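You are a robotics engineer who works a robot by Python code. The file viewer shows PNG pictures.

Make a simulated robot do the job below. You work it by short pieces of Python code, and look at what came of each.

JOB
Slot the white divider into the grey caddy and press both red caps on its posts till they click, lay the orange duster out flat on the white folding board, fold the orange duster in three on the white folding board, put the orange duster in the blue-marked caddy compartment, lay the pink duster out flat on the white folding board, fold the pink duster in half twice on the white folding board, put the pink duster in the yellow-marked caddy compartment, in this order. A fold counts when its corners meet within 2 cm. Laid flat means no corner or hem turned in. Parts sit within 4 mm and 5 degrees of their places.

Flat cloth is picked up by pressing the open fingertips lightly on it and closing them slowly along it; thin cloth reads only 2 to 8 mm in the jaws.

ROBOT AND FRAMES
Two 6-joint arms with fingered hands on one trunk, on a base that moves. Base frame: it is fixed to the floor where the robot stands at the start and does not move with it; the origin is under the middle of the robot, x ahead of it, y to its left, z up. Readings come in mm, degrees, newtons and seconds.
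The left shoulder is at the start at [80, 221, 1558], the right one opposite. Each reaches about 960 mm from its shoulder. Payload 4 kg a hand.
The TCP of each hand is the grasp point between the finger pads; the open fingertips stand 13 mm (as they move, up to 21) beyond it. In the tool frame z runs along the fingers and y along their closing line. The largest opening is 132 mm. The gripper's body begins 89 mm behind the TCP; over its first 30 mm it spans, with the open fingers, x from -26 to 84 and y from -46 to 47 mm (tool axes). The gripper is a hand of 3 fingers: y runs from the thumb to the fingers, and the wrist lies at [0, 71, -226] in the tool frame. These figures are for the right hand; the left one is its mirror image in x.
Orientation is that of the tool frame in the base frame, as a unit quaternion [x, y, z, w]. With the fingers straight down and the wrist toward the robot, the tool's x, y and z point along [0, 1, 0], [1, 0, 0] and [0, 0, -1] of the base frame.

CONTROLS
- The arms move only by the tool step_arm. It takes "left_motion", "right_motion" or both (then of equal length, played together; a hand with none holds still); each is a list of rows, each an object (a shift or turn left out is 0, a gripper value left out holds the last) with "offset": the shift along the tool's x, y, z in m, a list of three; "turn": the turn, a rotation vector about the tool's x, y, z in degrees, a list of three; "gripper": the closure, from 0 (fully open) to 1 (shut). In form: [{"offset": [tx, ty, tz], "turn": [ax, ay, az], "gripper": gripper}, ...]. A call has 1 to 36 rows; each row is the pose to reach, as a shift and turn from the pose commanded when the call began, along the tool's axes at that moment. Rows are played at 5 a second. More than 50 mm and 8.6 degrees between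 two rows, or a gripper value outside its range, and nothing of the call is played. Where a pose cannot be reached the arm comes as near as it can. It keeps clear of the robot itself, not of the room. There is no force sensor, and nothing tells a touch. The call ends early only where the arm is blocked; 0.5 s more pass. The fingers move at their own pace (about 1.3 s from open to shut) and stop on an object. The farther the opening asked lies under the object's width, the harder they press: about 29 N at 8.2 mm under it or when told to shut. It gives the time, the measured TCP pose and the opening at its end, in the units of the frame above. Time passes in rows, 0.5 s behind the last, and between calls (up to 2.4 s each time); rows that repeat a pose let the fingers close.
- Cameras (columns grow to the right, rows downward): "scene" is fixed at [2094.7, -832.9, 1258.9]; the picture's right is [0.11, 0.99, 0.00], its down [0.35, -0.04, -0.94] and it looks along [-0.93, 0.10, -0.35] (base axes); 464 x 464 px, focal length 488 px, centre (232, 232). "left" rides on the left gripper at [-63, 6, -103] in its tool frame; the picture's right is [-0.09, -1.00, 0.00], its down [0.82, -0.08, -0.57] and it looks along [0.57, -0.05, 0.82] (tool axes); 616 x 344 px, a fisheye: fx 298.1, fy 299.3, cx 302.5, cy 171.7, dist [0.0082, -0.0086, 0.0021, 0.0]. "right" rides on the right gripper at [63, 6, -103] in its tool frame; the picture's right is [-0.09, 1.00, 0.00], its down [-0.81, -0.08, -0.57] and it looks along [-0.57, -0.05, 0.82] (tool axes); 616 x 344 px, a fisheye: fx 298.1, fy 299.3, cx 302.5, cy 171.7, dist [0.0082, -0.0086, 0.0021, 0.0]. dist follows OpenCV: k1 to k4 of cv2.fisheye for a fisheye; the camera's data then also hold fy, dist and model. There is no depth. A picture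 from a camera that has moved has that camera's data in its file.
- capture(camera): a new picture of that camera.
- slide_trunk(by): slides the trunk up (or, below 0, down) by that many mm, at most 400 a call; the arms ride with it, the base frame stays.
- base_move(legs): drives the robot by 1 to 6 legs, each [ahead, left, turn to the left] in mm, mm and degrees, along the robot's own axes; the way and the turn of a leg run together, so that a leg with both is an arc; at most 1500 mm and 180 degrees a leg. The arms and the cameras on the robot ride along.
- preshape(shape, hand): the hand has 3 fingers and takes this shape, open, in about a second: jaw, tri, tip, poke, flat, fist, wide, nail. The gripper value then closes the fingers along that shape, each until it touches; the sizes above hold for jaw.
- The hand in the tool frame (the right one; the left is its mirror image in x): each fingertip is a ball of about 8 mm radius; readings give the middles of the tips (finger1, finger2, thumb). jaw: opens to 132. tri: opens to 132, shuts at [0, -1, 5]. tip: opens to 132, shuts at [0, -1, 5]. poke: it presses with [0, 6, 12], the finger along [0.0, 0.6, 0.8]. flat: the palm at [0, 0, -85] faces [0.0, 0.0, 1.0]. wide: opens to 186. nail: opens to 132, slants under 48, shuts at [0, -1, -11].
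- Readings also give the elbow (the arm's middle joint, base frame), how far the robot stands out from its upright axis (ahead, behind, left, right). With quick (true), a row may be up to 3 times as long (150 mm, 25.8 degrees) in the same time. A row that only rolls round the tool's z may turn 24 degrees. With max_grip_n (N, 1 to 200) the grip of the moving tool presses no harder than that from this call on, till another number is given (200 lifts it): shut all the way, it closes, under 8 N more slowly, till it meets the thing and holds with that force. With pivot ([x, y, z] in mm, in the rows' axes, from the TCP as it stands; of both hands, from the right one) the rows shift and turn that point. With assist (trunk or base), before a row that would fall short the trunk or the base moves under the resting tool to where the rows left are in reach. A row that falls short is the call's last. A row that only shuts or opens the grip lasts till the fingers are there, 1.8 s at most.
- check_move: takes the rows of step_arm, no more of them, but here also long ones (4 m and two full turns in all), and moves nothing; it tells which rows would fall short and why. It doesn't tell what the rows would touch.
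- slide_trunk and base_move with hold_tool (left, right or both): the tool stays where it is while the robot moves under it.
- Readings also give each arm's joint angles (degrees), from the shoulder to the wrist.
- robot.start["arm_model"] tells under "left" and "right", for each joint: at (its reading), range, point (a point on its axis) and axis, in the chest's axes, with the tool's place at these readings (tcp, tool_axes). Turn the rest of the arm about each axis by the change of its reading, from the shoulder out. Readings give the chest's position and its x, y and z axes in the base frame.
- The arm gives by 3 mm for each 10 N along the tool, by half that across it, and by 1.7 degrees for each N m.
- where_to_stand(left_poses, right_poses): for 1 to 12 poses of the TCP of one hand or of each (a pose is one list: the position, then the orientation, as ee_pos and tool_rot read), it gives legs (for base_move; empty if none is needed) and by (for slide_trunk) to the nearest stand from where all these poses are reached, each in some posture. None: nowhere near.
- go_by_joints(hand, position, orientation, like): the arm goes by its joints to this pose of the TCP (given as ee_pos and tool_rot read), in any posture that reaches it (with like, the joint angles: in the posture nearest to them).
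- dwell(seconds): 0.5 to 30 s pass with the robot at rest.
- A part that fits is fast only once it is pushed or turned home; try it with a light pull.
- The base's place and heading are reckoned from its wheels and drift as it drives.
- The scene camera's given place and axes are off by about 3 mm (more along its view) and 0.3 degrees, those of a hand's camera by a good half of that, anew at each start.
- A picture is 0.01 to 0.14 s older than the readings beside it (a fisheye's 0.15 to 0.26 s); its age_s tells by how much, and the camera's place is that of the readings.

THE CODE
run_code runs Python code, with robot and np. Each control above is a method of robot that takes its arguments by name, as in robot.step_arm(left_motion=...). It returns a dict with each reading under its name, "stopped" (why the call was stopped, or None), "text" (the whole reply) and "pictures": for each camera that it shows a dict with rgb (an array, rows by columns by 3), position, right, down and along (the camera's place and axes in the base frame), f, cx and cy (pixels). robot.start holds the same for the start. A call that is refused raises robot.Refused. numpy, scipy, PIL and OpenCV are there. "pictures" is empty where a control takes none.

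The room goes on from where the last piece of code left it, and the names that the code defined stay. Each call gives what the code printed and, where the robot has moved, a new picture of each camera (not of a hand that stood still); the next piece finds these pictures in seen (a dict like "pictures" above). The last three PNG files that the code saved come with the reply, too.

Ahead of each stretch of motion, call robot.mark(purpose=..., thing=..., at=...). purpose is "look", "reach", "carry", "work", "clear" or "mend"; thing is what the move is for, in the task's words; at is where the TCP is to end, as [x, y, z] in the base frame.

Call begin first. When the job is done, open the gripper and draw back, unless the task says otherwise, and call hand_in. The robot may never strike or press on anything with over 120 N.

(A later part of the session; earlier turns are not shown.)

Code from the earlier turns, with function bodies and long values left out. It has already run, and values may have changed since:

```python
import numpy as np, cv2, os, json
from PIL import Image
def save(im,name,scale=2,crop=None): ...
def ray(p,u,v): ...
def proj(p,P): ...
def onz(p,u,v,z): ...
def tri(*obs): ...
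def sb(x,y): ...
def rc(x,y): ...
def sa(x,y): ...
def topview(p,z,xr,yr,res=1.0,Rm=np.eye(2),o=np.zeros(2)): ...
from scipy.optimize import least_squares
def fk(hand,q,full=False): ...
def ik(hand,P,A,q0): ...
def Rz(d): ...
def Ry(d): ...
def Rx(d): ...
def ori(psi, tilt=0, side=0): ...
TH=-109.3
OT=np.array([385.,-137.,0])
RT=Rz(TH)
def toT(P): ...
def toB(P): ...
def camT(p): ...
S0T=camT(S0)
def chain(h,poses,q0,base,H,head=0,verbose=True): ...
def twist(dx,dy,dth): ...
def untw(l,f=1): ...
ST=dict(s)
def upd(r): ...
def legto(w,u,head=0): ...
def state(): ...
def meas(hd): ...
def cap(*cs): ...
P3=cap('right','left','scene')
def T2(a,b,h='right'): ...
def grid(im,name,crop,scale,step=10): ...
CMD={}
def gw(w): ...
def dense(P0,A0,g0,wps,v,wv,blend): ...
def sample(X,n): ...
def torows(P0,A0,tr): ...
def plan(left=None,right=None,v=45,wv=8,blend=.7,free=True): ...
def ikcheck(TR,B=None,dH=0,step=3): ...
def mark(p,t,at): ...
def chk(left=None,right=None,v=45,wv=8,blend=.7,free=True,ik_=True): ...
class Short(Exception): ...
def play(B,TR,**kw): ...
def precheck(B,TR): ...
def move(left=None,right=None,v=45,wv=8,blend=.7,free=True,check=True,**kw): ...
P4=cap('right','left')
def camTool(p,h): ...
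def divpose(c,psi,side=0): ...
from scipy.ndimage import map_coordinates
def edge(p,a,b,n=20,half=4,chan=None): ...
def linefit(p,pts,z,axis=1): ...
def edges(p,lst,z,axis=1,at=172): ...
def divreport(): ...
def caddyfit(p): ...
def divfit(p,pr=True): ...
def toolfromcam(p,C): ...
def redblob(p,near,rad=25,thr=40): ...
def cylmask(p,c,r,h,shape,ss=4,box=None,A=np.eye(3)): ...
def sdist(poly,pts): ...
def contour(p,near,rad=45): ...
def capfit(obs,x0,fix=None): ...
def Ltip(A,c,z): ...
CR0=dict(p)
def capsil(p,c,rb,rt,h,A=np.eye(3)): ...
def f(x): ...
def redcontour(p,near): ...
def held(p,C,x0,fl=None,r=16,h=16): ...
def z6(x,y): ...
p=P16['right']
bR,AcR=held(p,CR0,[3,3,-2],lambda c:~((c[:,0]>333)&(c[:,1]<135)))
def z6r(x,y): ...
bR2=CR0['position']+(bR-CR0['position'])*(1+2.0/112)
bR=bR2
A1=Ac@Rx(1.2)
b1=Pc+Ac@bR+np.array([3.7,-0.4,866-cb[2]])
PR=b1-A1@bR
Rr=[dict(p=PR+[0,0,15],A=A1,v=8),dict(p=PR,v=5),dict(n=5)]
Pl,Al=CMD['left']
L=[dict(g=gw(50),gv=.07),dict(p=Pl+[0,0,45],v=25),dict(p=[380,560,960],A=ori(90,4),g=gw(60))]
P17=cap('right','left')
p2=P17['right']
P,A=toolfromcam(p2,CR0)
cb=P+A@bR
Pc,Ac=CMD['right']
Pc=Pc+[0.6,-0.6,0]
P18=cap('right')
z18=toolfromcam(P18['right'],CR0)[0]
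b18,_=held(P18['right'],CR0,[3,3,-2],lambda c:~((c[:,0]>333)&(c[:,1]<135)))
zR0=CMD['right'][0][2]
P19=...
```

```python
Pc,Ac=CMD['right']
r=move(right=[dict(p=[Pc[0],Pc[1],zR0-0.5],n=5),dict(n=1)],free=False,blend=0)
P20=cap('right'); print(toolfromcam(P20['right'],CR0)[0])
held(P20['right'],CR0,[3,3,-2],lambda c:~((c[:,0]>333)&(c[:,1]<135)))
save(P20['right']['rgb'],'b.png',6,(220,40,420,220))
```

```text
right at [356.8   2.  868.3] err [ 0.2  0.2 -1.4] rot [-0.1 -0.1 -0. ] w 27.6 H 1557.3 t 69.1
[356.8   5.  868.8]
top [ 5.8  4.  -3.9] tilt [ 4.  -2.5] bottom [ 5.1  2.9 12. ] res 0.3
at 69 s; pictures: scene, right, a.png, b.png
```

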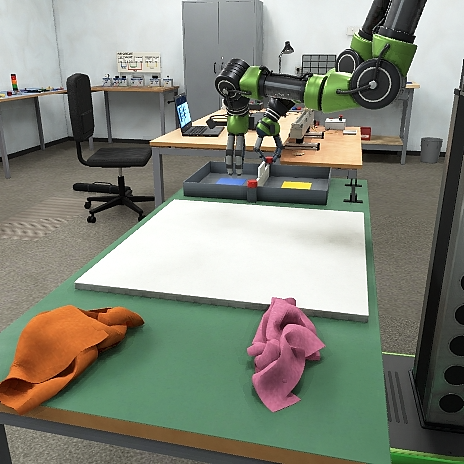

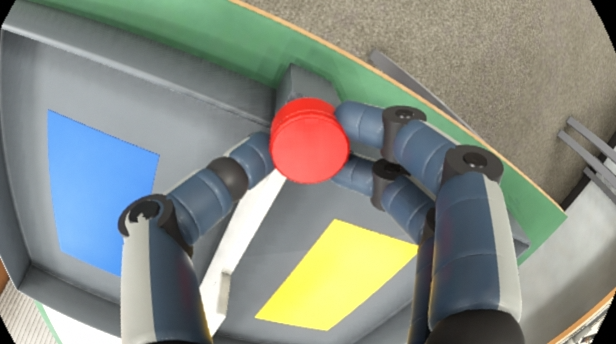

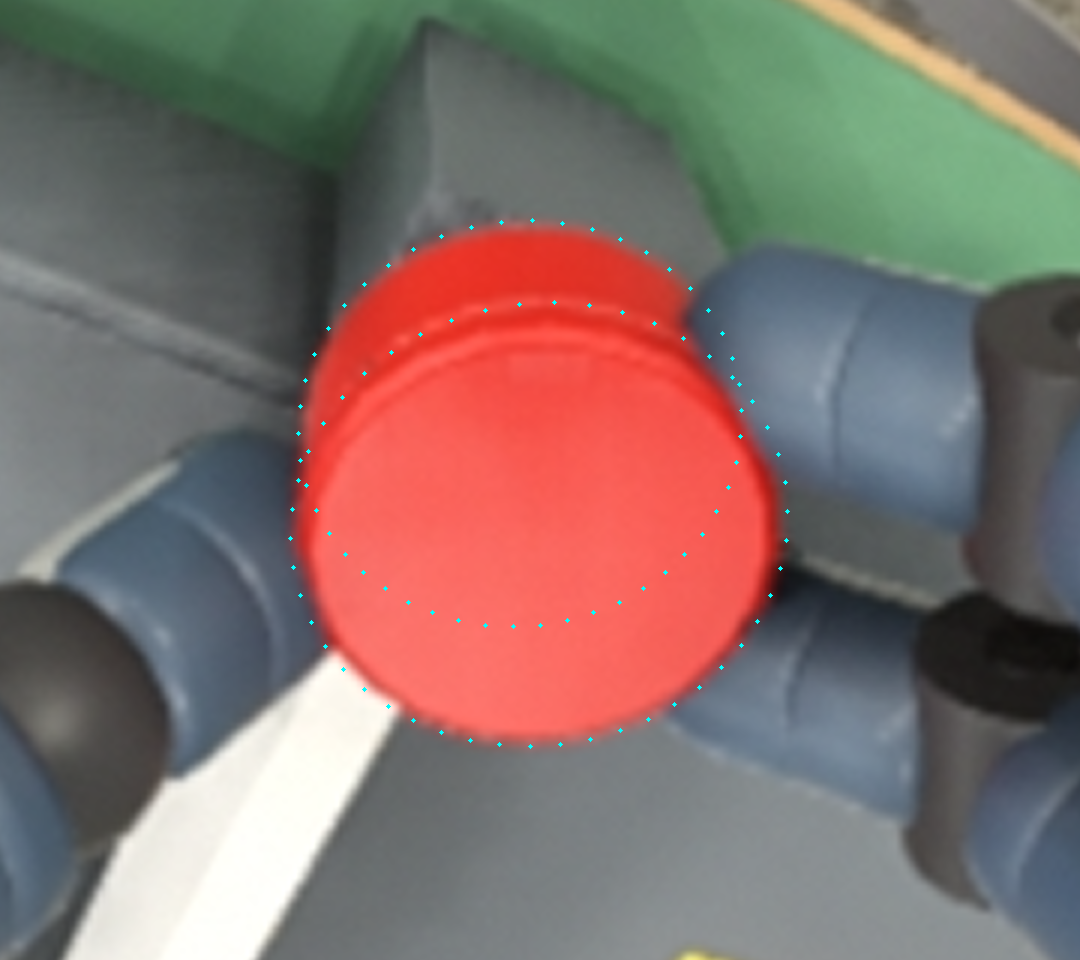

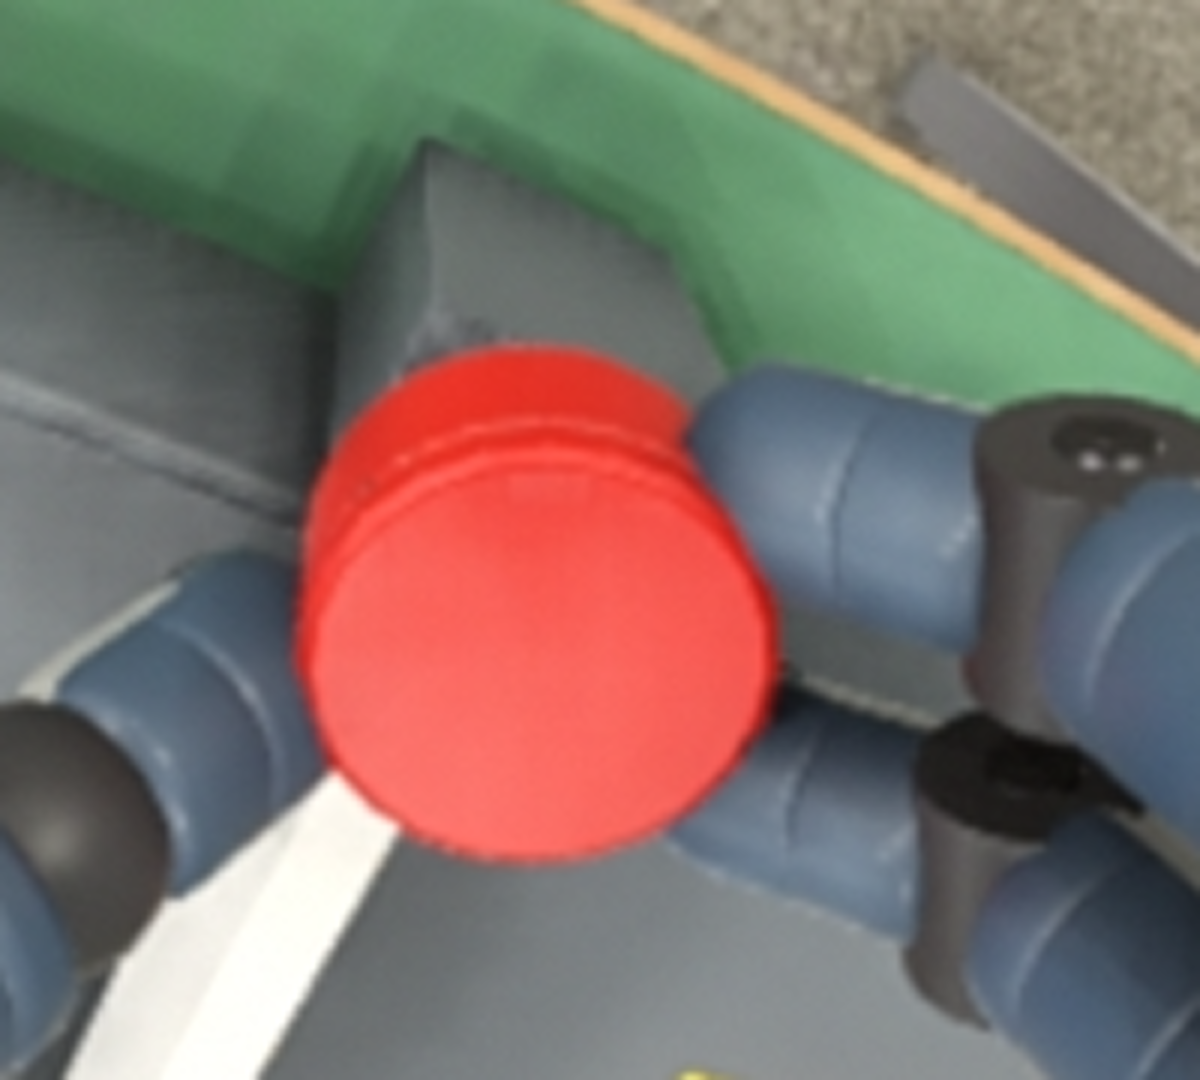

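```python
mark('mend','red cap',[356.5,1.8,863])
Pc,Ac=CMD['right']
def at(z): return [Pc[0],Pc[1],z]
r=move(right=[dict(p=at(882),n=3),dict(n=1),dict(p=at(868),n=5),dict(p=at(854),n=7),dict(n=3)],free=False,blend=0.2)
P21=cap('right'); print(toolfromcam(P21['right'],CR0)[0],ST['right_fingertips'])
held(P21['right'],CR0,[3,3,-2],lambda c:~((c[:,0]>333)&(c[:,1]<135)))
save(P21['right']['rgb'],'b.png',6,(220,40,420,220))
```

```text
right at [358.1   3.1 862. ] err [1.6 1.3 8. ] rot [-0.1 -0.6 -0.1] w 29.0 H 1558.2 t 73.2
[357.6   4.7 862.3] [[11.9, 20.4, 3.3], [-12.3, 16.8, 2.9], [0.1, -17.9, 1.0]]
top [ 5.1  5.6 -4.7] tilt [ 4.7 -0.6] bottom [ 5.   4.3 11.2] res 0.3
at 73 s; pictures: scene, right, a.png, b.png
```

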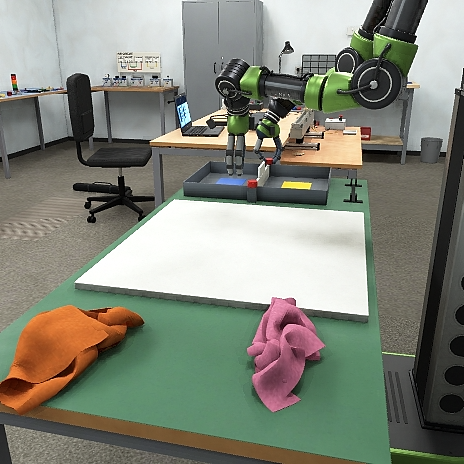

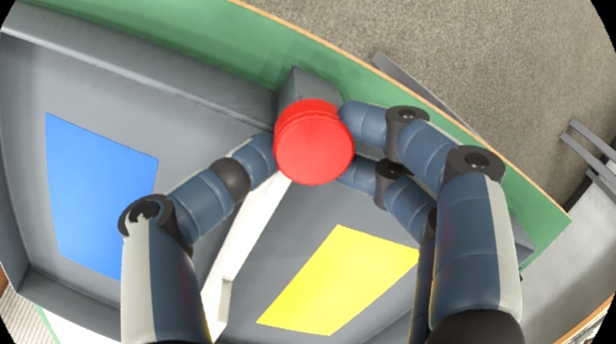

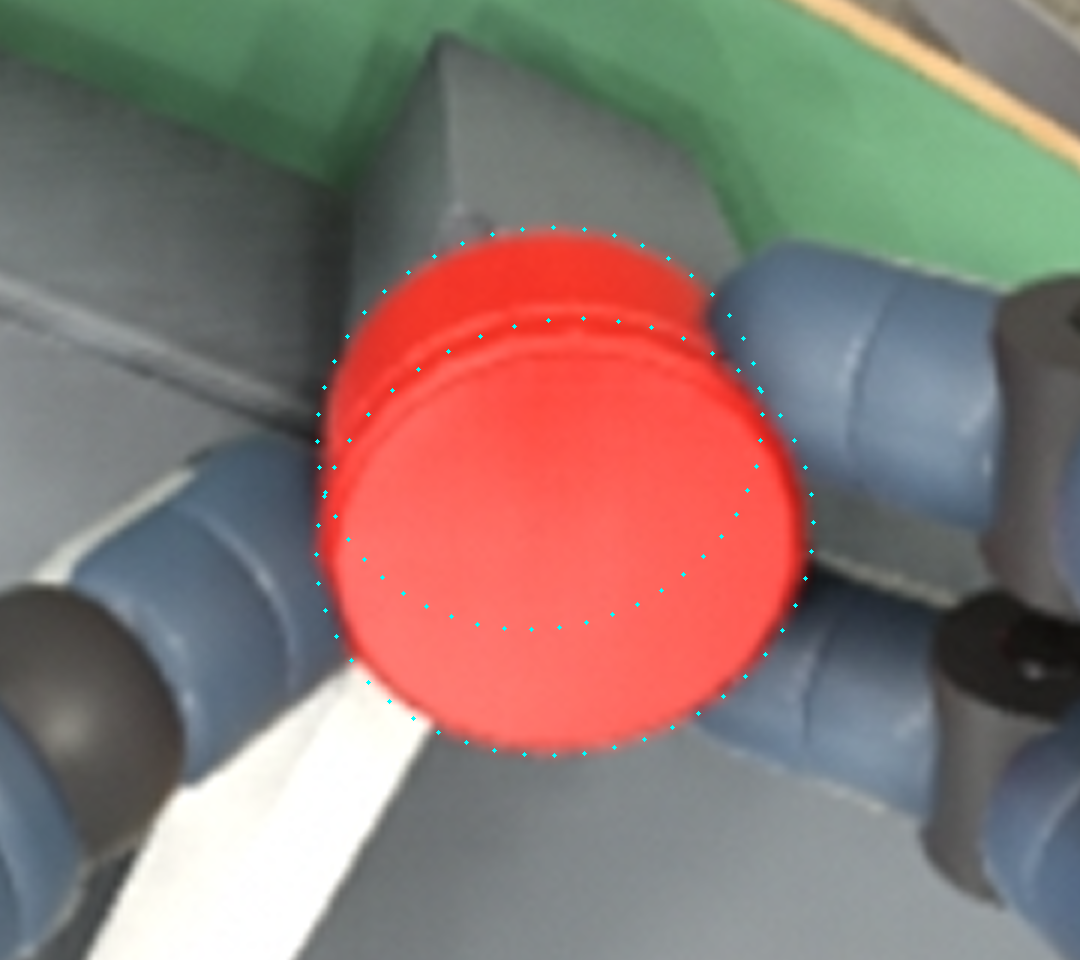

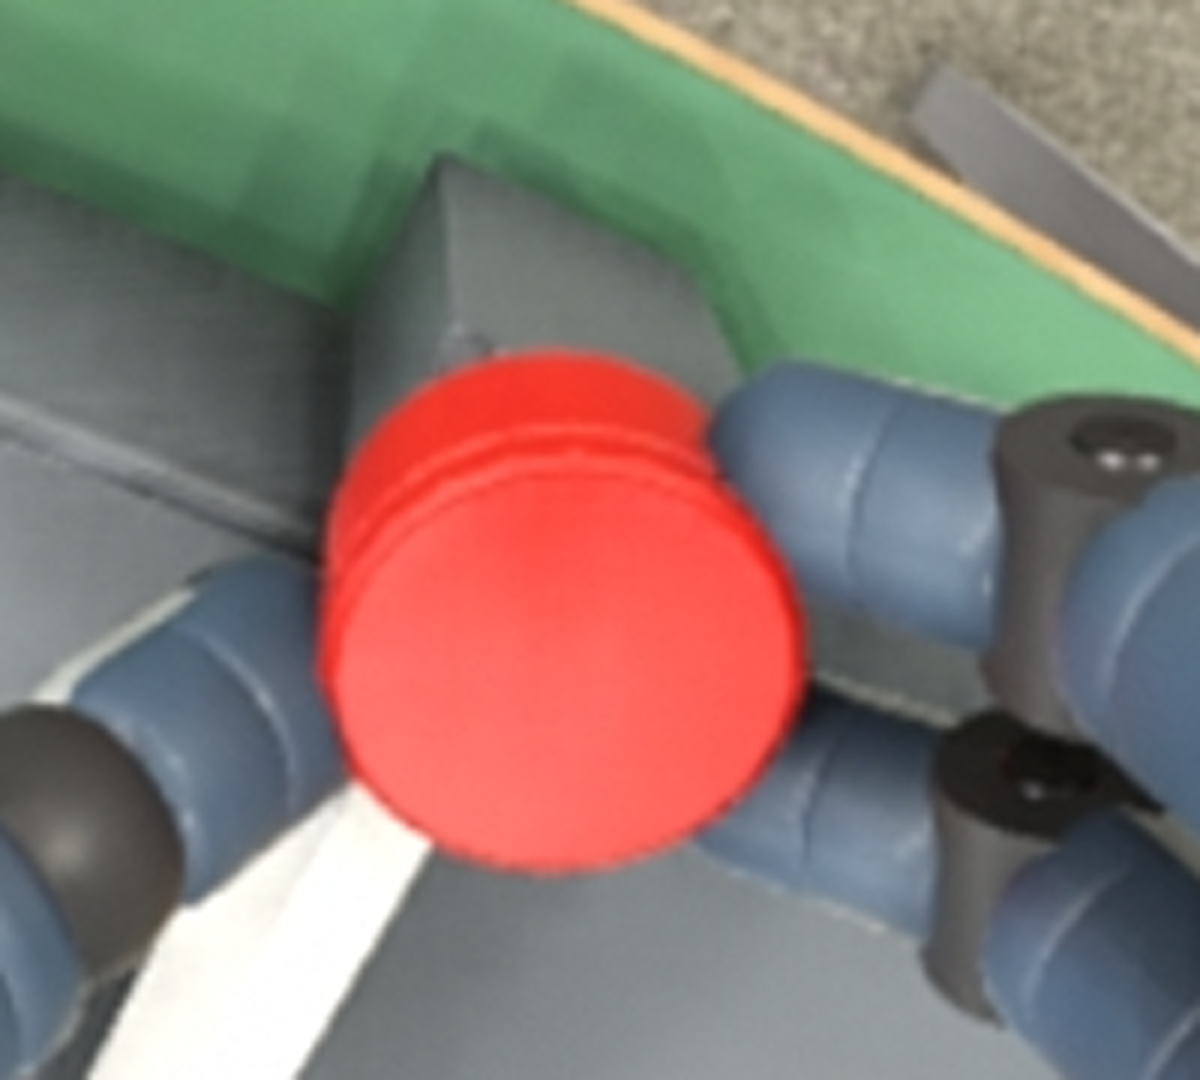

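```python
mark('work','red cap',[356.5,1.8,865])
r=move(right=[dict(p=at(867.3),n=5),dict(n=1)],free=False,blend=0)
P22=cap('right'); print(toolfromcam(P22['right'],CR0)[0],ST['right_fingertips'])
def feat(p):
    im=p['rgb'].astype(float)
    b=np.clip(im[...,2]-im[...,0]-40,0,60)/60; b[:, 125:]=0; b[:90]=0; b[200:]=0
    yy,xx=np.mgrid[:344,:616]
    top=edge(p,(55,116),(110,138),n=8,half=8,chan=[-1,0,1]); k=np.polyfit(top[:,0],top[:,1],1)
    ye=edge(p,(345,225),(385,237),n=8,half=8,chan=[1,1,-2]); k2=np.polyfit(ye[:,0],ye[:,1],1)
    c=redcontour(p,np.array([311,140]))
    return round(np.polyval(k,80),2),round(np.polyval(k2,365),2),c[:,1].min(),c[:,1].max(),c[:,0].min(),c[:,0].max()
for n,q in(('free 870.2',P18),('press18',P19),('pull',P20),('press30',P21),('pull2',P22)): print(n,feat(q['right']))
save(P22['right']['rgb'],'b.png',6,(220,40,420,220))
```

```text
right at [357.2   2.7 862.9] err [ 0.6  0.9 -4.4] rot [-0.1  0.1 -0. ] w 28.3 H 1557.4 t 74.5
[357.9   5.6 862.4] [[11.9, 20.4, 3.3], [-12.1, 16.4, 2.9], [0.0, -17.6, 2.1]]
free 870.2 (np.float64(121.37), np.float64(227.5), np.float64(96.625), np.float64(183.875), np.float64(267.875), np.float64(351.125))
press18 (np.float64(126.42), np.float64(232.31), np.float64(97.125), np.float64(185.125), np.float64(268.375), np.float64(351.625))
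pull (np.float64(122.42), np.float64(228.27), np.float64(96.625), np.float64(183.875), np.float64(267.875), np.float64(350.625))
press30 (np.float64(126.67), np.float64(232.57), np.float64(97.375), np.float64(185.375), np.float64(271.625), np.float64(355.125))
pull2 (np.float64(126.56), np.float64(231.46), np.float64(96.375), np.float64(183.875), np.float64(269.875), np.float64(352.875))
at 75 s; pictures: scene, b.png
```

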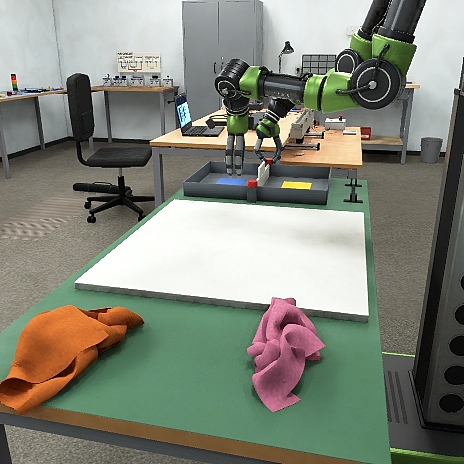

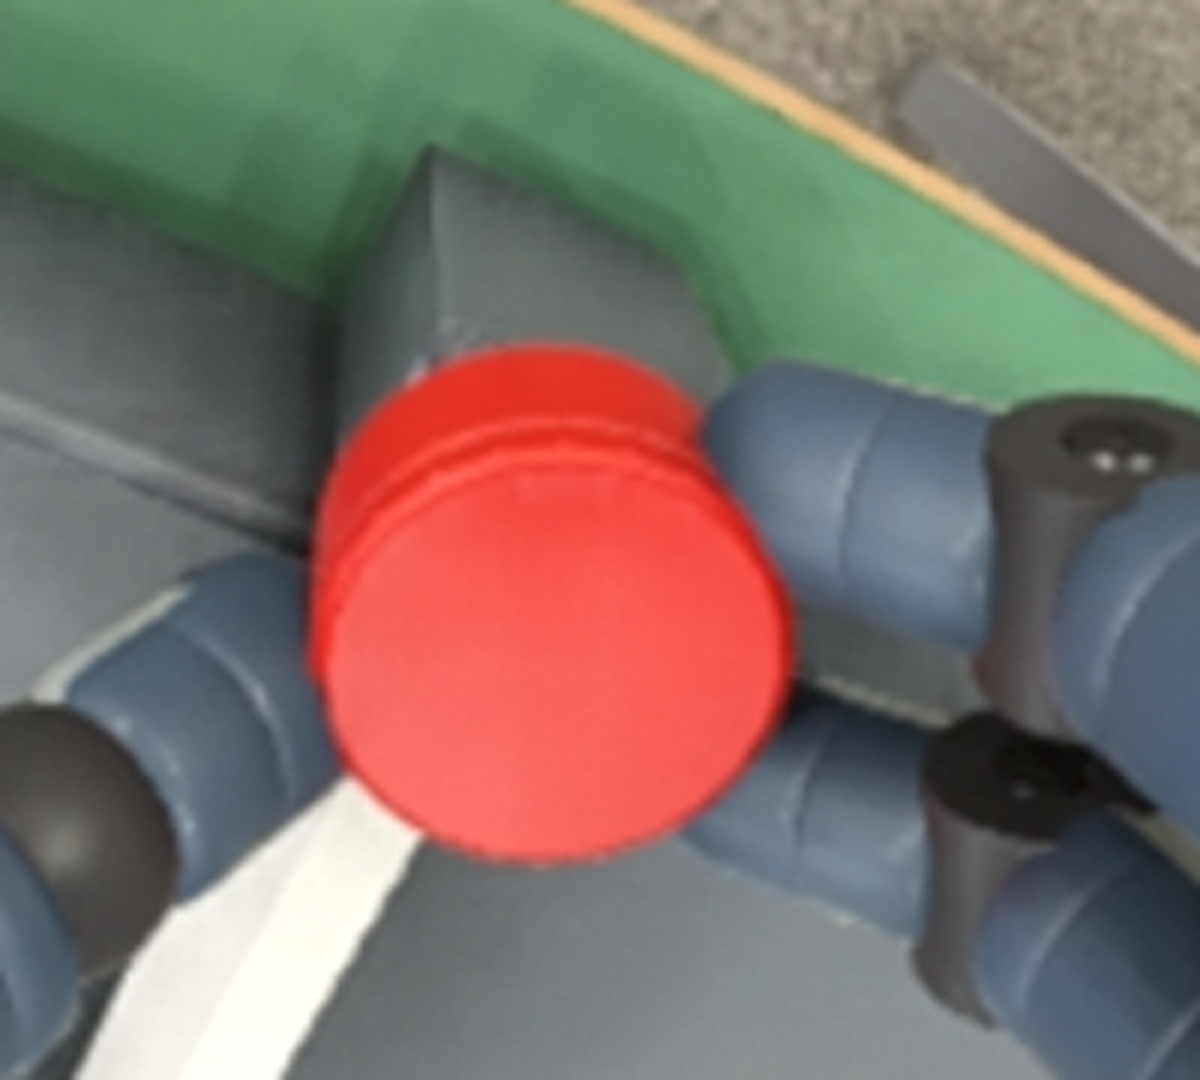

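```python
Pc,Ac=CMD['right']
mark('clear','red cap',[330,250,960])
r=move(right=[dict(p=at(865),g=gw(50),gv=.07),dict(p=at(915),v=25),dict(p=[330,250,970],A=ori(-125,3),g=gw(60))],free=False,blend=.5)
P23=cap('right','scene')
mark('reach','orange duster',[480,1250,900])
leg=legto(-95,880,head=-2.6); print(leg)
r=upd(robot.base_move(legs=[leg])); state()
CMD={}
P24=cap('right','left','scene')
grid(P24['scene']['rgb'],'a.png',(0,290,160,430),9,10)
grid(P24['scene']['rgb'],'b.png',(230,280,350,430),8,10)
grid(P23['scene']['rgb'],'c.png',(170,140,340,220),8,10)
```

```text
right at [332.  248.3 968.1] err [ 2.  -1.7 -1.9] rot [ 0.1 -0.1  0.2] w 58.7 H 1558.0 t 78.3
[8.633431775874215, 359.15421133895757, -2.0999999999999943]
t 81.2 base [-96.9 877.6] -2.8 H 1558.6
left [401.1 894.9 960. ] y [0.04, 1.0, 0.07] z [0.004, 0.069, -0.998] psi 87.6 w 59.2 [-16.4, 7.3, 0.0, 89.0, 34.4, -85.3, 107.1]
right [339.9 586.6 970.2] y [-0.6, -0.8, 0.05] z [-0.031, -0.042, -0.999] psi -127.0 w 58.7 [16.0, -5.4, 0.0, 104.9, 35.0, -86.8, 110.3]
at 81 s; pictures: scene, right, left, a.png, b.png, c.png
```

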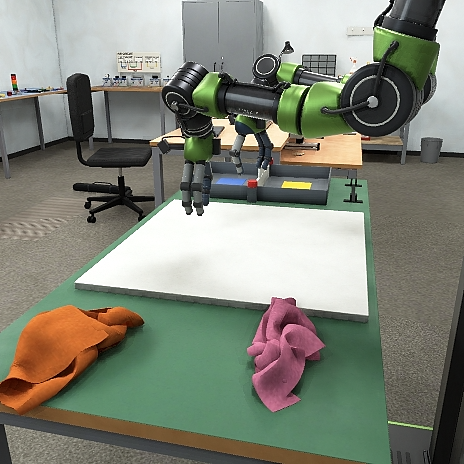

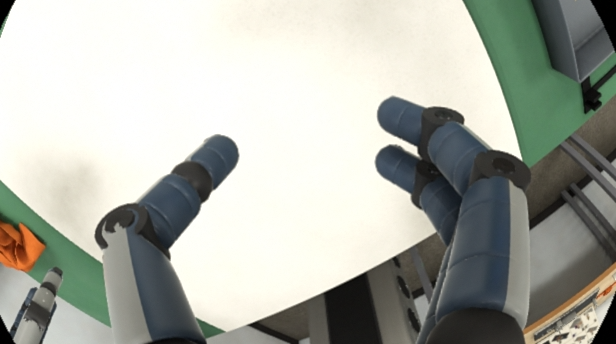

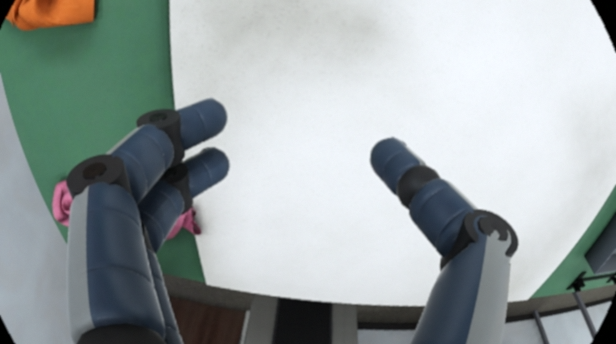

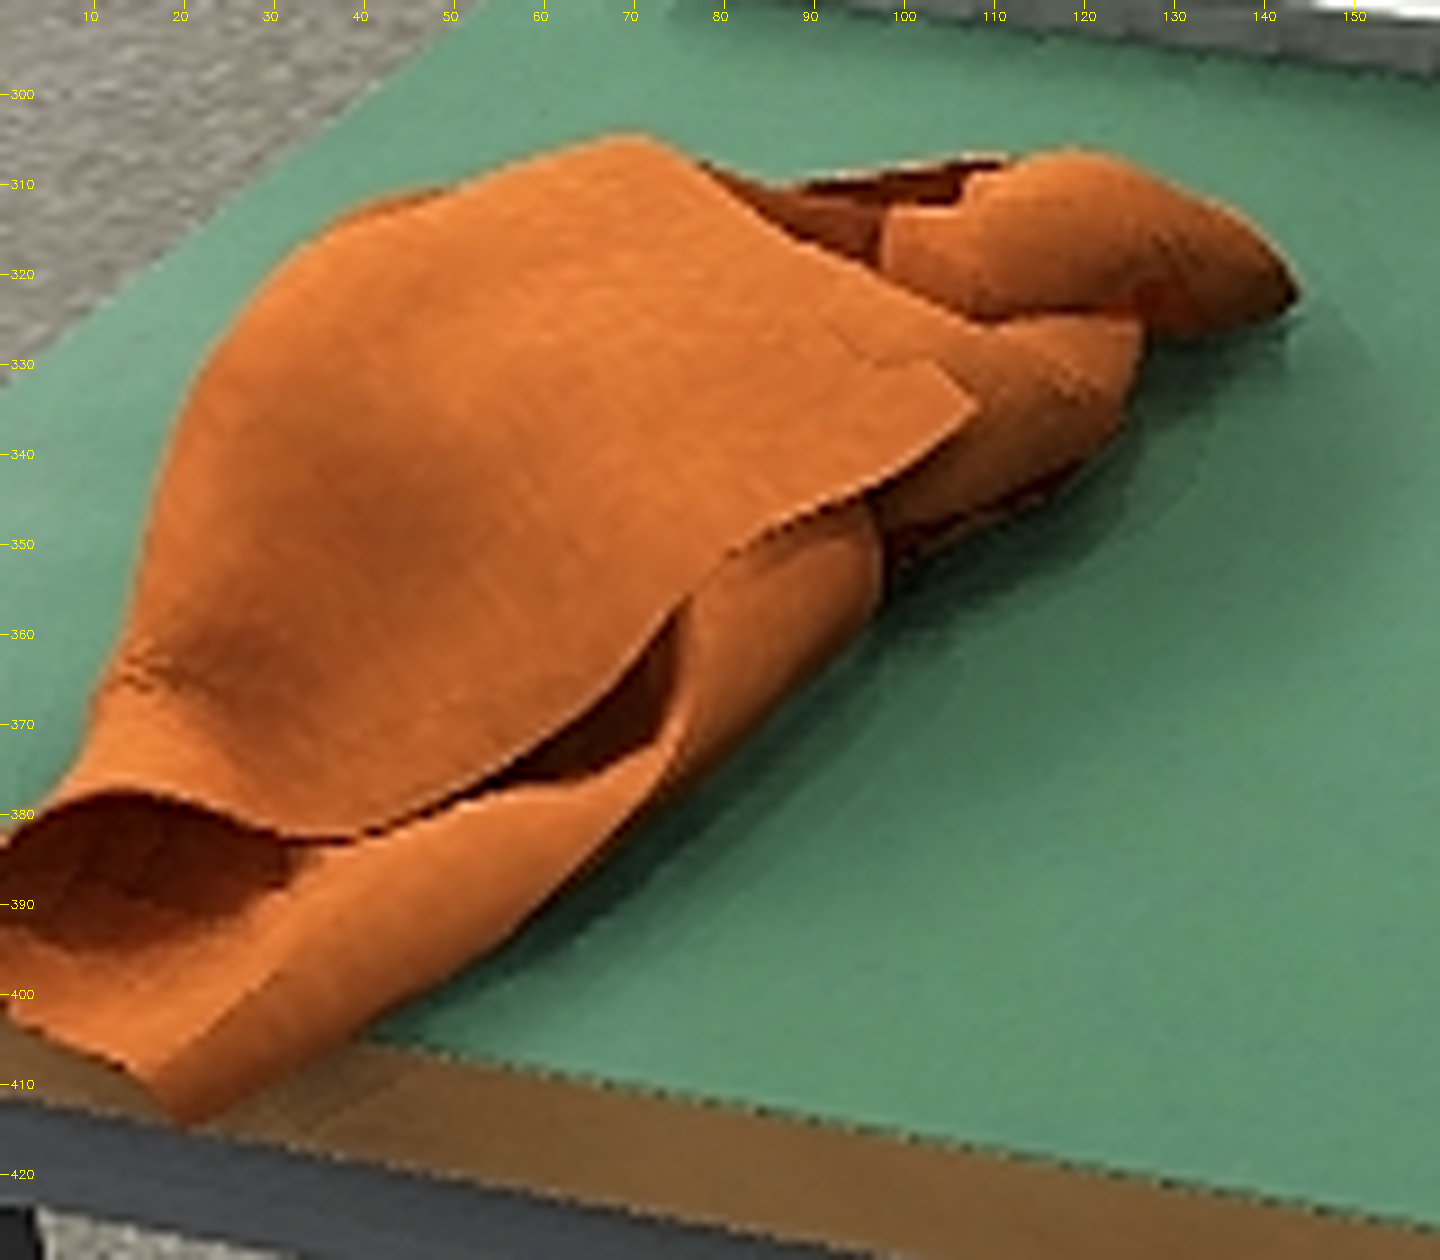

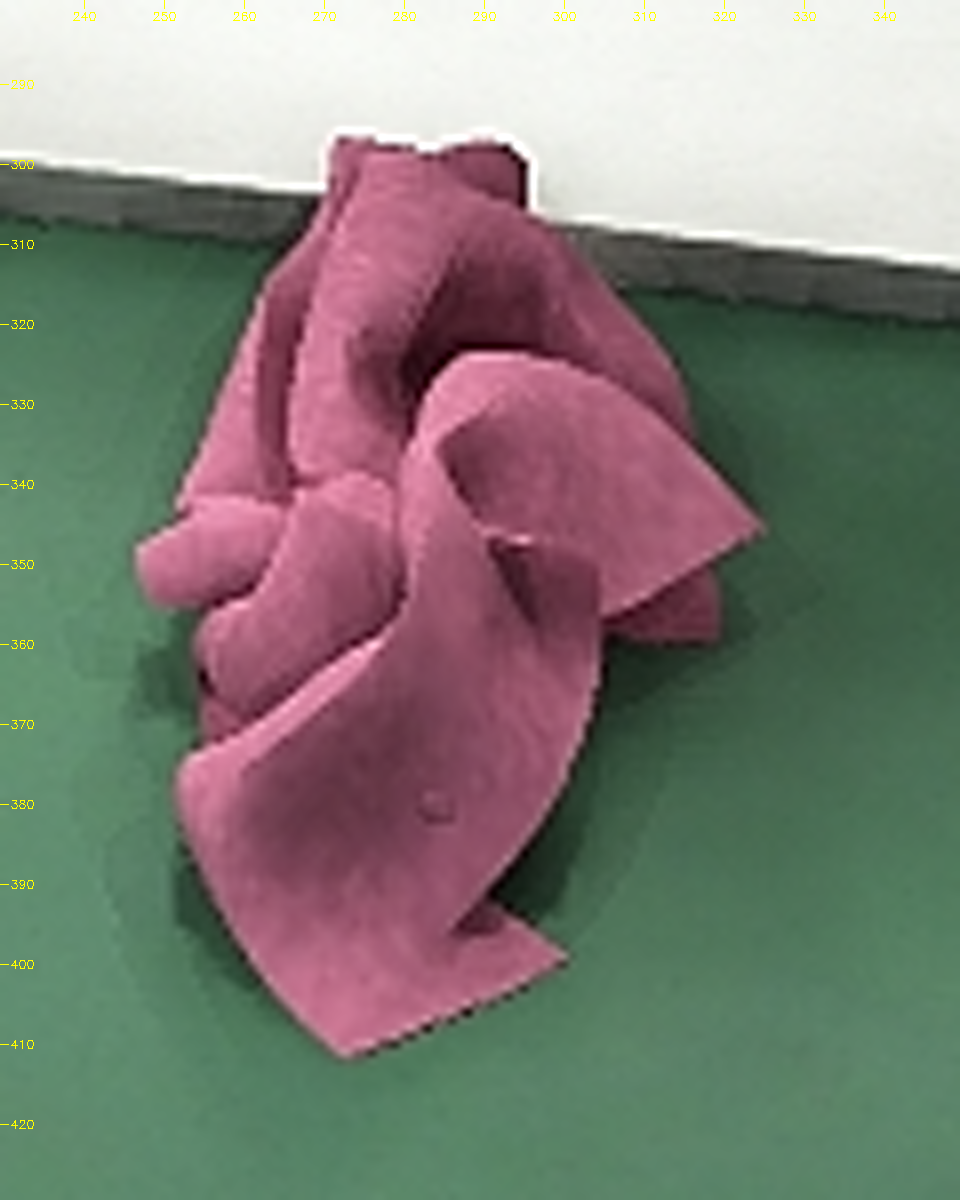

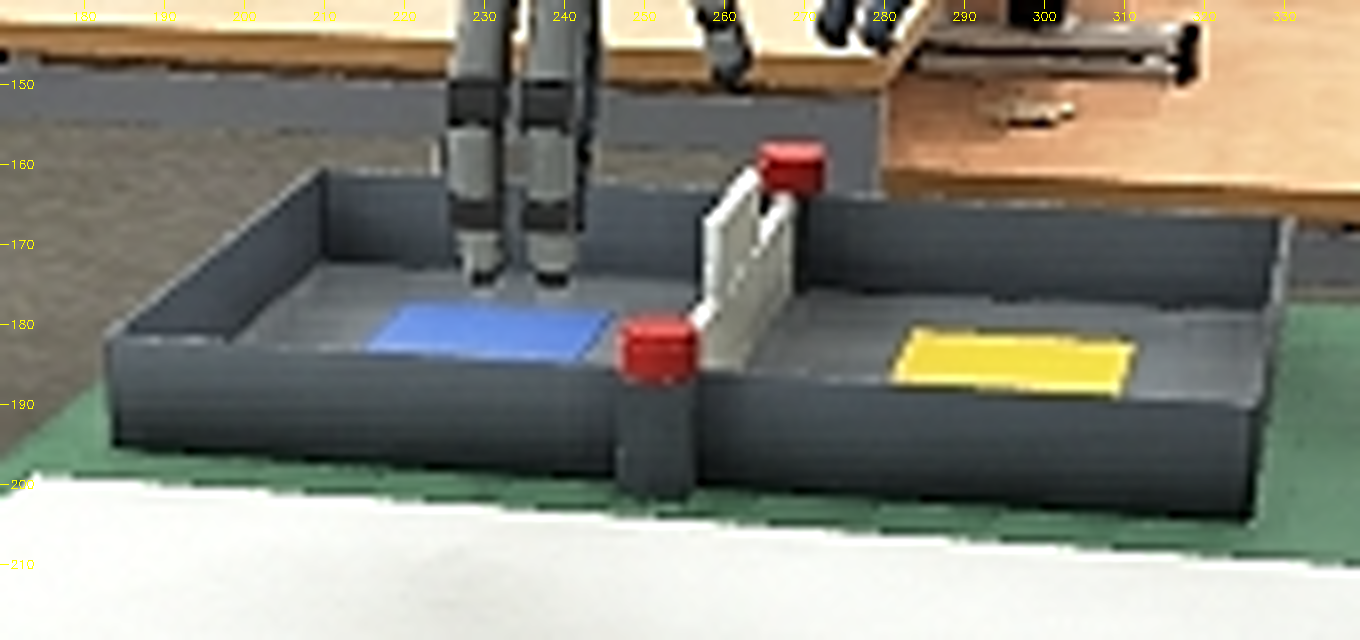

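```python
def boardpts(p,guess,z=815,half=7,n=25):
    # guess: corner list (4x2) in frame of p ; returns edge points per side
    out=[]; im=p['rgb'].astype(float)
    for i in range(4):
        a=np.r_[guess[i],z];b=np.r_[guess[(i+1)%4],z]; pts=[]
        cen=np.r_[np.mean(guess,0),z]
        for t in np.linspace(.04,.96,n):
            X=a+(b-a)*t
            if (X-p['position'])@p['along']<0: continue
            c=proj(p,X); c2=proj(p,X+(b-a)*.004); d=(c2-c)/np.linalg.norm(c2-c); nr=np.array([-d[1],d[0]])
            if (proj(p,X+(cen-X)*.01)-c)@nr<0: nr=-nr
            H,W=im.shape[:2]
            if not(half+2<c[0]<W-half-2 and half+2<c[1]<H-half-2): continue
            ss=np.arange(-half,half+.01,.25)
            pr=np.stack([map_coordinates(im[...,k],[c[1]+ss*nr[1],c[0]+ss*nr[0]],order=1) for k in range(3)],1)
            lum=pr.min(1); inn=np.median(lum[-6:])
            if inn<150 or np.ptp(pr[-6:].mean(0))>30 or lum.min()>inn-45: continue
            thr=(inn+max(lum.min(),inn-110))/2
            j=np.where(lum<thr)[0].max()
            if j>=len(ss)-4: continue
            s_=ss[j]+.25*(thr-lum[j])/(lum[j+1]-lum[j]); pts.append(c+nr*s_)
        out.append(np.array(pts).reshape(-1,2))
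    return out
def rect(x): 
    cw,cu,a,W,U=x; R=Rz(a)[:2,:2]
    return np.array([[-W/2,-U/2],[W/2,-U/2],[W/2,U/2],[-W/2,U/2]])@R.T+[cw,cu]
def boardres(p,pts,x,z=815):
    G=rect(x); r=[]
    for i in range(4):
        if len(pts[i])==0: continue
        a=G[i];b=G[(i+1)%4]; d=(b-a)/np.linalg.norm(b-a); nr=np.array([-d[1],d[0]])
        X=np.array([onz(p,u,v,z) for u,v in pts[i]]); dist=np.linalg.norm(X-p['position'],axis=1)
        r.append(((X[:,:2]-a)@nr)*200/dist)
    return np.concatenate(r) if r else np.zeros(0)
def fitboard(ps,x0,fixsize=False,z=815):
    x=np.array(x0,float)
    for half in (12,5):
        P=[boardpts(p,rect(x),z,half) for p in ps]
        f=lambda y:np.concatenate([boardres(p,pt,np.r_[y,x[len(y):]],z) for p,pt in zip(ps,P)])
        rr=least_squares(f,x[:3] if fixsize else x,loss='cauchy',f_scale=.7); x[:len(rr.x)]=rr.x
    return x,np.median(np.abs(rr.fun)),[[len(a) for a in pt] for pt in P]
print(fitboard([P3['left'],P4['right'],P4['left'],P17['left']],[333,726,-2.6,582,604]))
print(fitboard([P3['left']],[333,726,-2.6,582,604]))
print(fitboard([P24['left'],P24['right']],[333,726,-2.6,582,604]))
print(fitboard([S0T],[320,742,0,582,604]))
print(onz(S0T,108,334,840),onz(S0T,108,334,860))
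```

```text
(array([333.6, 727.2,  -2.8, 586.1, 604.1]), np.float64(0.41638807836096103), [[25, 25, 14, 11], [20, 0, 8, 16], [12, 0, 0, 15], [17, 0, 9, 15]])
(array([334.4, 727.2,  -2.8, 584.6, 604.2]), np.float64(0.1294493689331215), [[25, 25, 14, 11]])
(array([ 38.5, 737.6,  -3.2,  -4.7, 604.8]), np.float64(0.6274914209785413), [[25, 0, 25, 17], [0, 0, 25, 19]])
(array([321.4, 741.4,  -0. , 582.3, 605.7]), np.float64(0.07346482715033842), [[25, 25, 23, 25]])
[ 433.5 1243.5  840. ] [ 417.2 1272.1  860. ]
at 81 s; pictures: none, as the robot has not moved
```

```python
BOARD=[320,740,0,583,604.5]
def reregister(ps,x0):
    global TH,OT,RT,CMD
    x,res,n=fitboard(ps,[*x0,583,604.5],True); print('board seen at',x[:3].round(2).tolist(),res.round(2),n)
    cB=toB([x[0],x[1],0]); TH=TH+x[2]; RT=Rz(TH); OT=cB-RT@np.array([320,740,0.]); CMD={}
reregister([P24['left'],P24['right']],[333,726,-2.8])
SC={k:v for k,v in S0T.items() if k!='rgb'}; SC['position']=S0T['position']+np.array([-1.4,-1.4,0])
def cap(*cs):
    out={}
    for c in cs:
        q=robot.capture(camera=c)['pictures'][c]
        out[c]=camT(q) if c!='scene' else dict(SC,rgb=q['rgb'])
    return out
state(); print(SC['position'])
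# check scene camera on the fingertips
sc=cap('scene')['scene']; im=cv2.resize(sc['rgb'],None,fx=4,fy=4,interpolation=cv2.INTER_CUBIC).copy()
for h in('left','right'):
    P,A=meas(h)
    for t in ST[h+'_fingertips']:
        u,v=proj(sc,P+A@np.array(t)); cv2.circle(im,(int((u+.5)*4),int((v+.5)*4)),3,(255,0,0),-1)
for X in([385,350.5,866],[385,17,866],[374.6,184+167,866],[374.6,184-167,866]):
    u,v=proj(sc,np.array(X)); cv2.circle(im,(int((u+.5)*4),int((v+.5)*4)),3,(0,255,255),-1)
Image.fromarray(im[500:950,600:1300]).resize((1400,900)).save('a.png')
def reach(h,P,A,dH=0,q0=None):
    C=toT(ST['chest position'])+[0,0,dH]; CA=RT.T@np.array(ST['chest axes']).T
    q,e=ik(h,(np.array(P,float)-C)@CA,CA.T@A,q0 if q0 is not None else ST[h+'_joint angles']); return q.round().tolist(),round(float(e),1)
for psi in (0,45,90,135,170):
    print(psi,[reach('left',P,ori(psi)) for P in([430,1250,850],[480,1250,1000])],reach('left',[430,1250,850],ori(psi),-80))
```

```text
board seen at [332.07, 721.14, -3.07] 0.4 [[11, 0, 11, 17], [0, 1, 14, 19]]
t 81.2 base [-116.7  873.3] 0.3 H 1558.6
left [379.6 917.2 960. ] y [-0.01, 1.0, 0.07] z [0.0, 0.069, -0.998] psi 90.7 w 59.2 [-16.4, 7.3, 0.0, 89.0, 34.4, -85.3, 107.1]
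right [335.  606.1 970.2] y [-0.56, -0.83, 0.05] z [-0.029, -0.044, -0.999] psi -123.9 w 58.7 [16.0, -5.4, 0.0, 104.9, 35.0, -86.8, 110.3]
[  90.3 1842.2 1258.9]
0 [([16.0, 43.0, 0.0, 12.0, -10.0, -91.0, -13.0], 13.1), ([15.0, 50.0, 0.0, 23.0, -11.0, -115.0, -16.0], 15.6)] ([16.0, 34.0, 0.0, 42.0, -12.0, -115.0, -18.0], 4.9)
45 [([21.0, 43.0, 0.0, 12.0, 15.0, -90.0, 19.0], 11.4), ([20.0, 47.0, 0.0, 29.0, 17.0, -115.0, 27.0], 16.0)] ([21.0, 32.0, 0.0, 46.0, 16.0, -115.0, 25.0], 1.5)
90 [([26.0, 32.0, 0.0, 32.0, 35.0, -85.0, 54.0], 0.0), ([23.0, 30.0, 0.0, 61.0, 38.0, -106.0, 72.0], 0.0)] ([26.0, 23.0, 0.0, 60.0, 36.0, -101.0, 66.0], 0.0)
135 [([26.0, 18.0, 0.0, 55.0, 42.0, -65.0, 93.0], 0.0), ([23.0, 21.0, 0.0, 77.0, 37.0, -82.0, 111.0], 0.0)] ([26.0, 14.0, 0.0, 75.0, 39.0, -77.0, 104.0], 0.0)
170 [([23.0, 11.0, 0.0, 64.0, 30.0, -44.0, 131.0], 0.0), ([20.0, 15.0, 0.0, 84.0, 21.0, -65.0, 146.0], 0.0)] ([23.0, 8.0, 0.0, 82.0, 24.0, -58.0, 140.0], 0.0)
at 81 s; pictures: a.png
```

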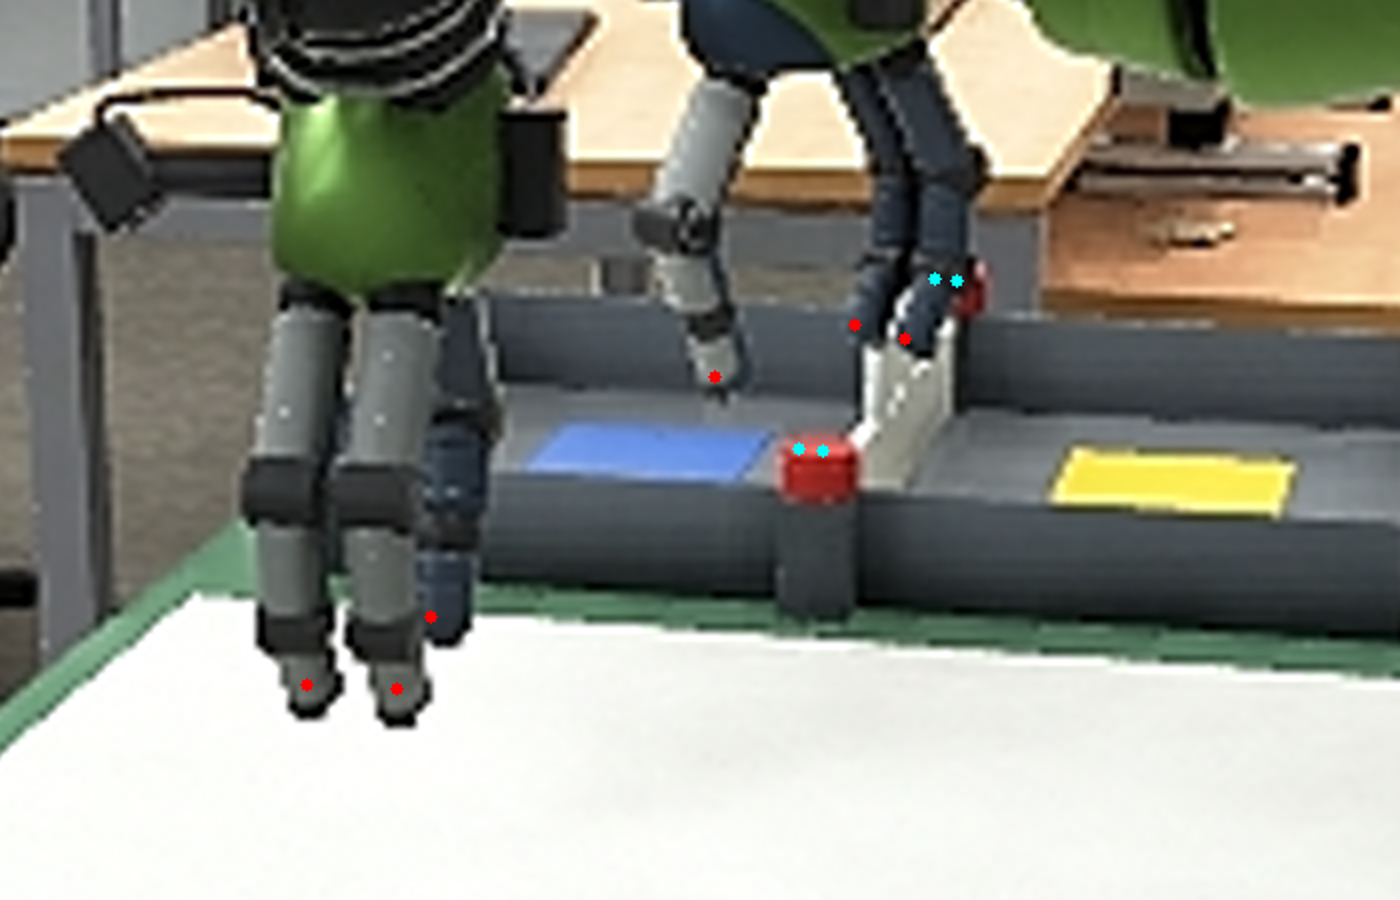

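```python
mark('reach','orange duster',[430,1250,850])
r=move(left=[dict(p=[490,1245,990],A=ori(100,0,-20),g=gw(90))])
P25=cap('left','scene')
save(P25['left']['rgb'],'a.png',2.5)
```

```text
left at [ 491.7 1246.3  990. ] err [1.7 1.3 0. ] rot [-0.  -0.1 -0.1] w 89.1 H 1558.3 t 84.0
at 84 s; pictures: scene, left, a.png
```

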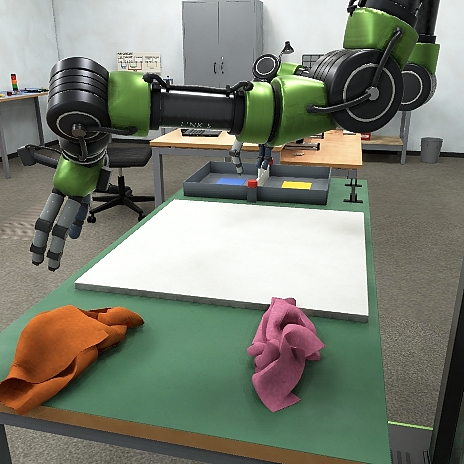

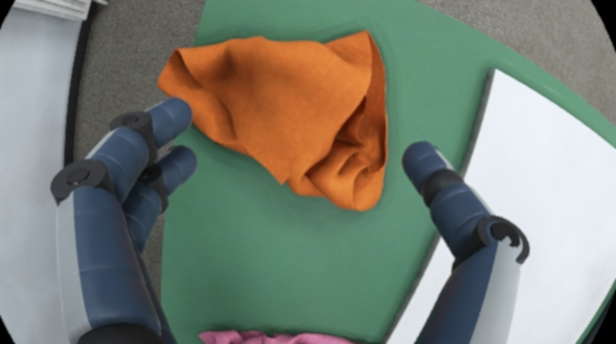

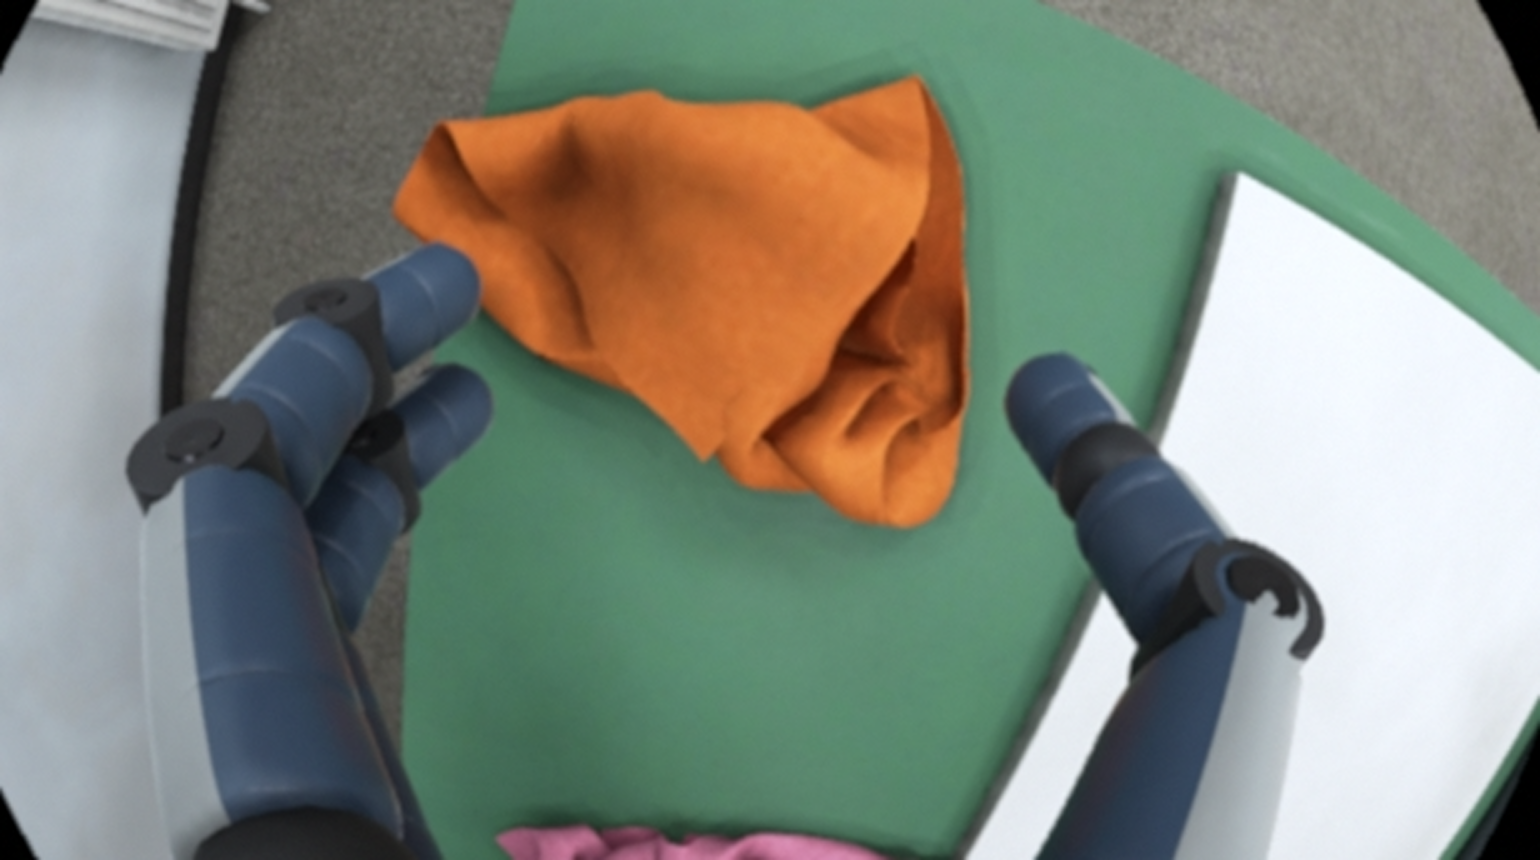

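```python
p=P25['left']; sc=P25['scene']
def enh(im):
    f=im.astype(np.float32); b=cv2.GaussianBlur(f,(0,0),3); return np.clip(f+1.2*(f-b),0,255).astype(np.uint8)
grid(enh(p['rgb']),'a.png',(150,20,400,220),6,10)
print('corner',tri((p,*rc(703,461)),(sc,108.3,334.5)))
print('end',tri((p,*rc(393,209)),(sc,20.5,414.5)))
print('end2',tri((p,*rc(441,123)),(sc,2,385)))
print('right',tri((p,*rc(905,527)),(sc,144,322)))
for uv in((918,77),(968,300),(650,92),(750,487),(620,387)): print(uv,onz(p,*rc(*uv),815))
```

```text
corner (array([ 429.2, 1246.6,  842.2]), [0.1, 0.1])
end (array([ 488. , 1399.2,  804.3]), [3.9, 3.9])
end2 (array([ 527.2, 1376.3,  827.8]), [2.5, 2.5])
right (array([ 411.6, 1153.2,  812. ]), [0.8, 0.8])
(918, 77) [ 592.9 1203.3  815. ]
(968, 300) [ 512.6 1159.   815. ]
(650, 92) [ 558.2 1302.1  815. ]
(750, 487) [ 414.7 1224.1  815. ]
(620, 387) [ 442.3 1285.4  815. ]
at 84 s; pictures: a.png
```

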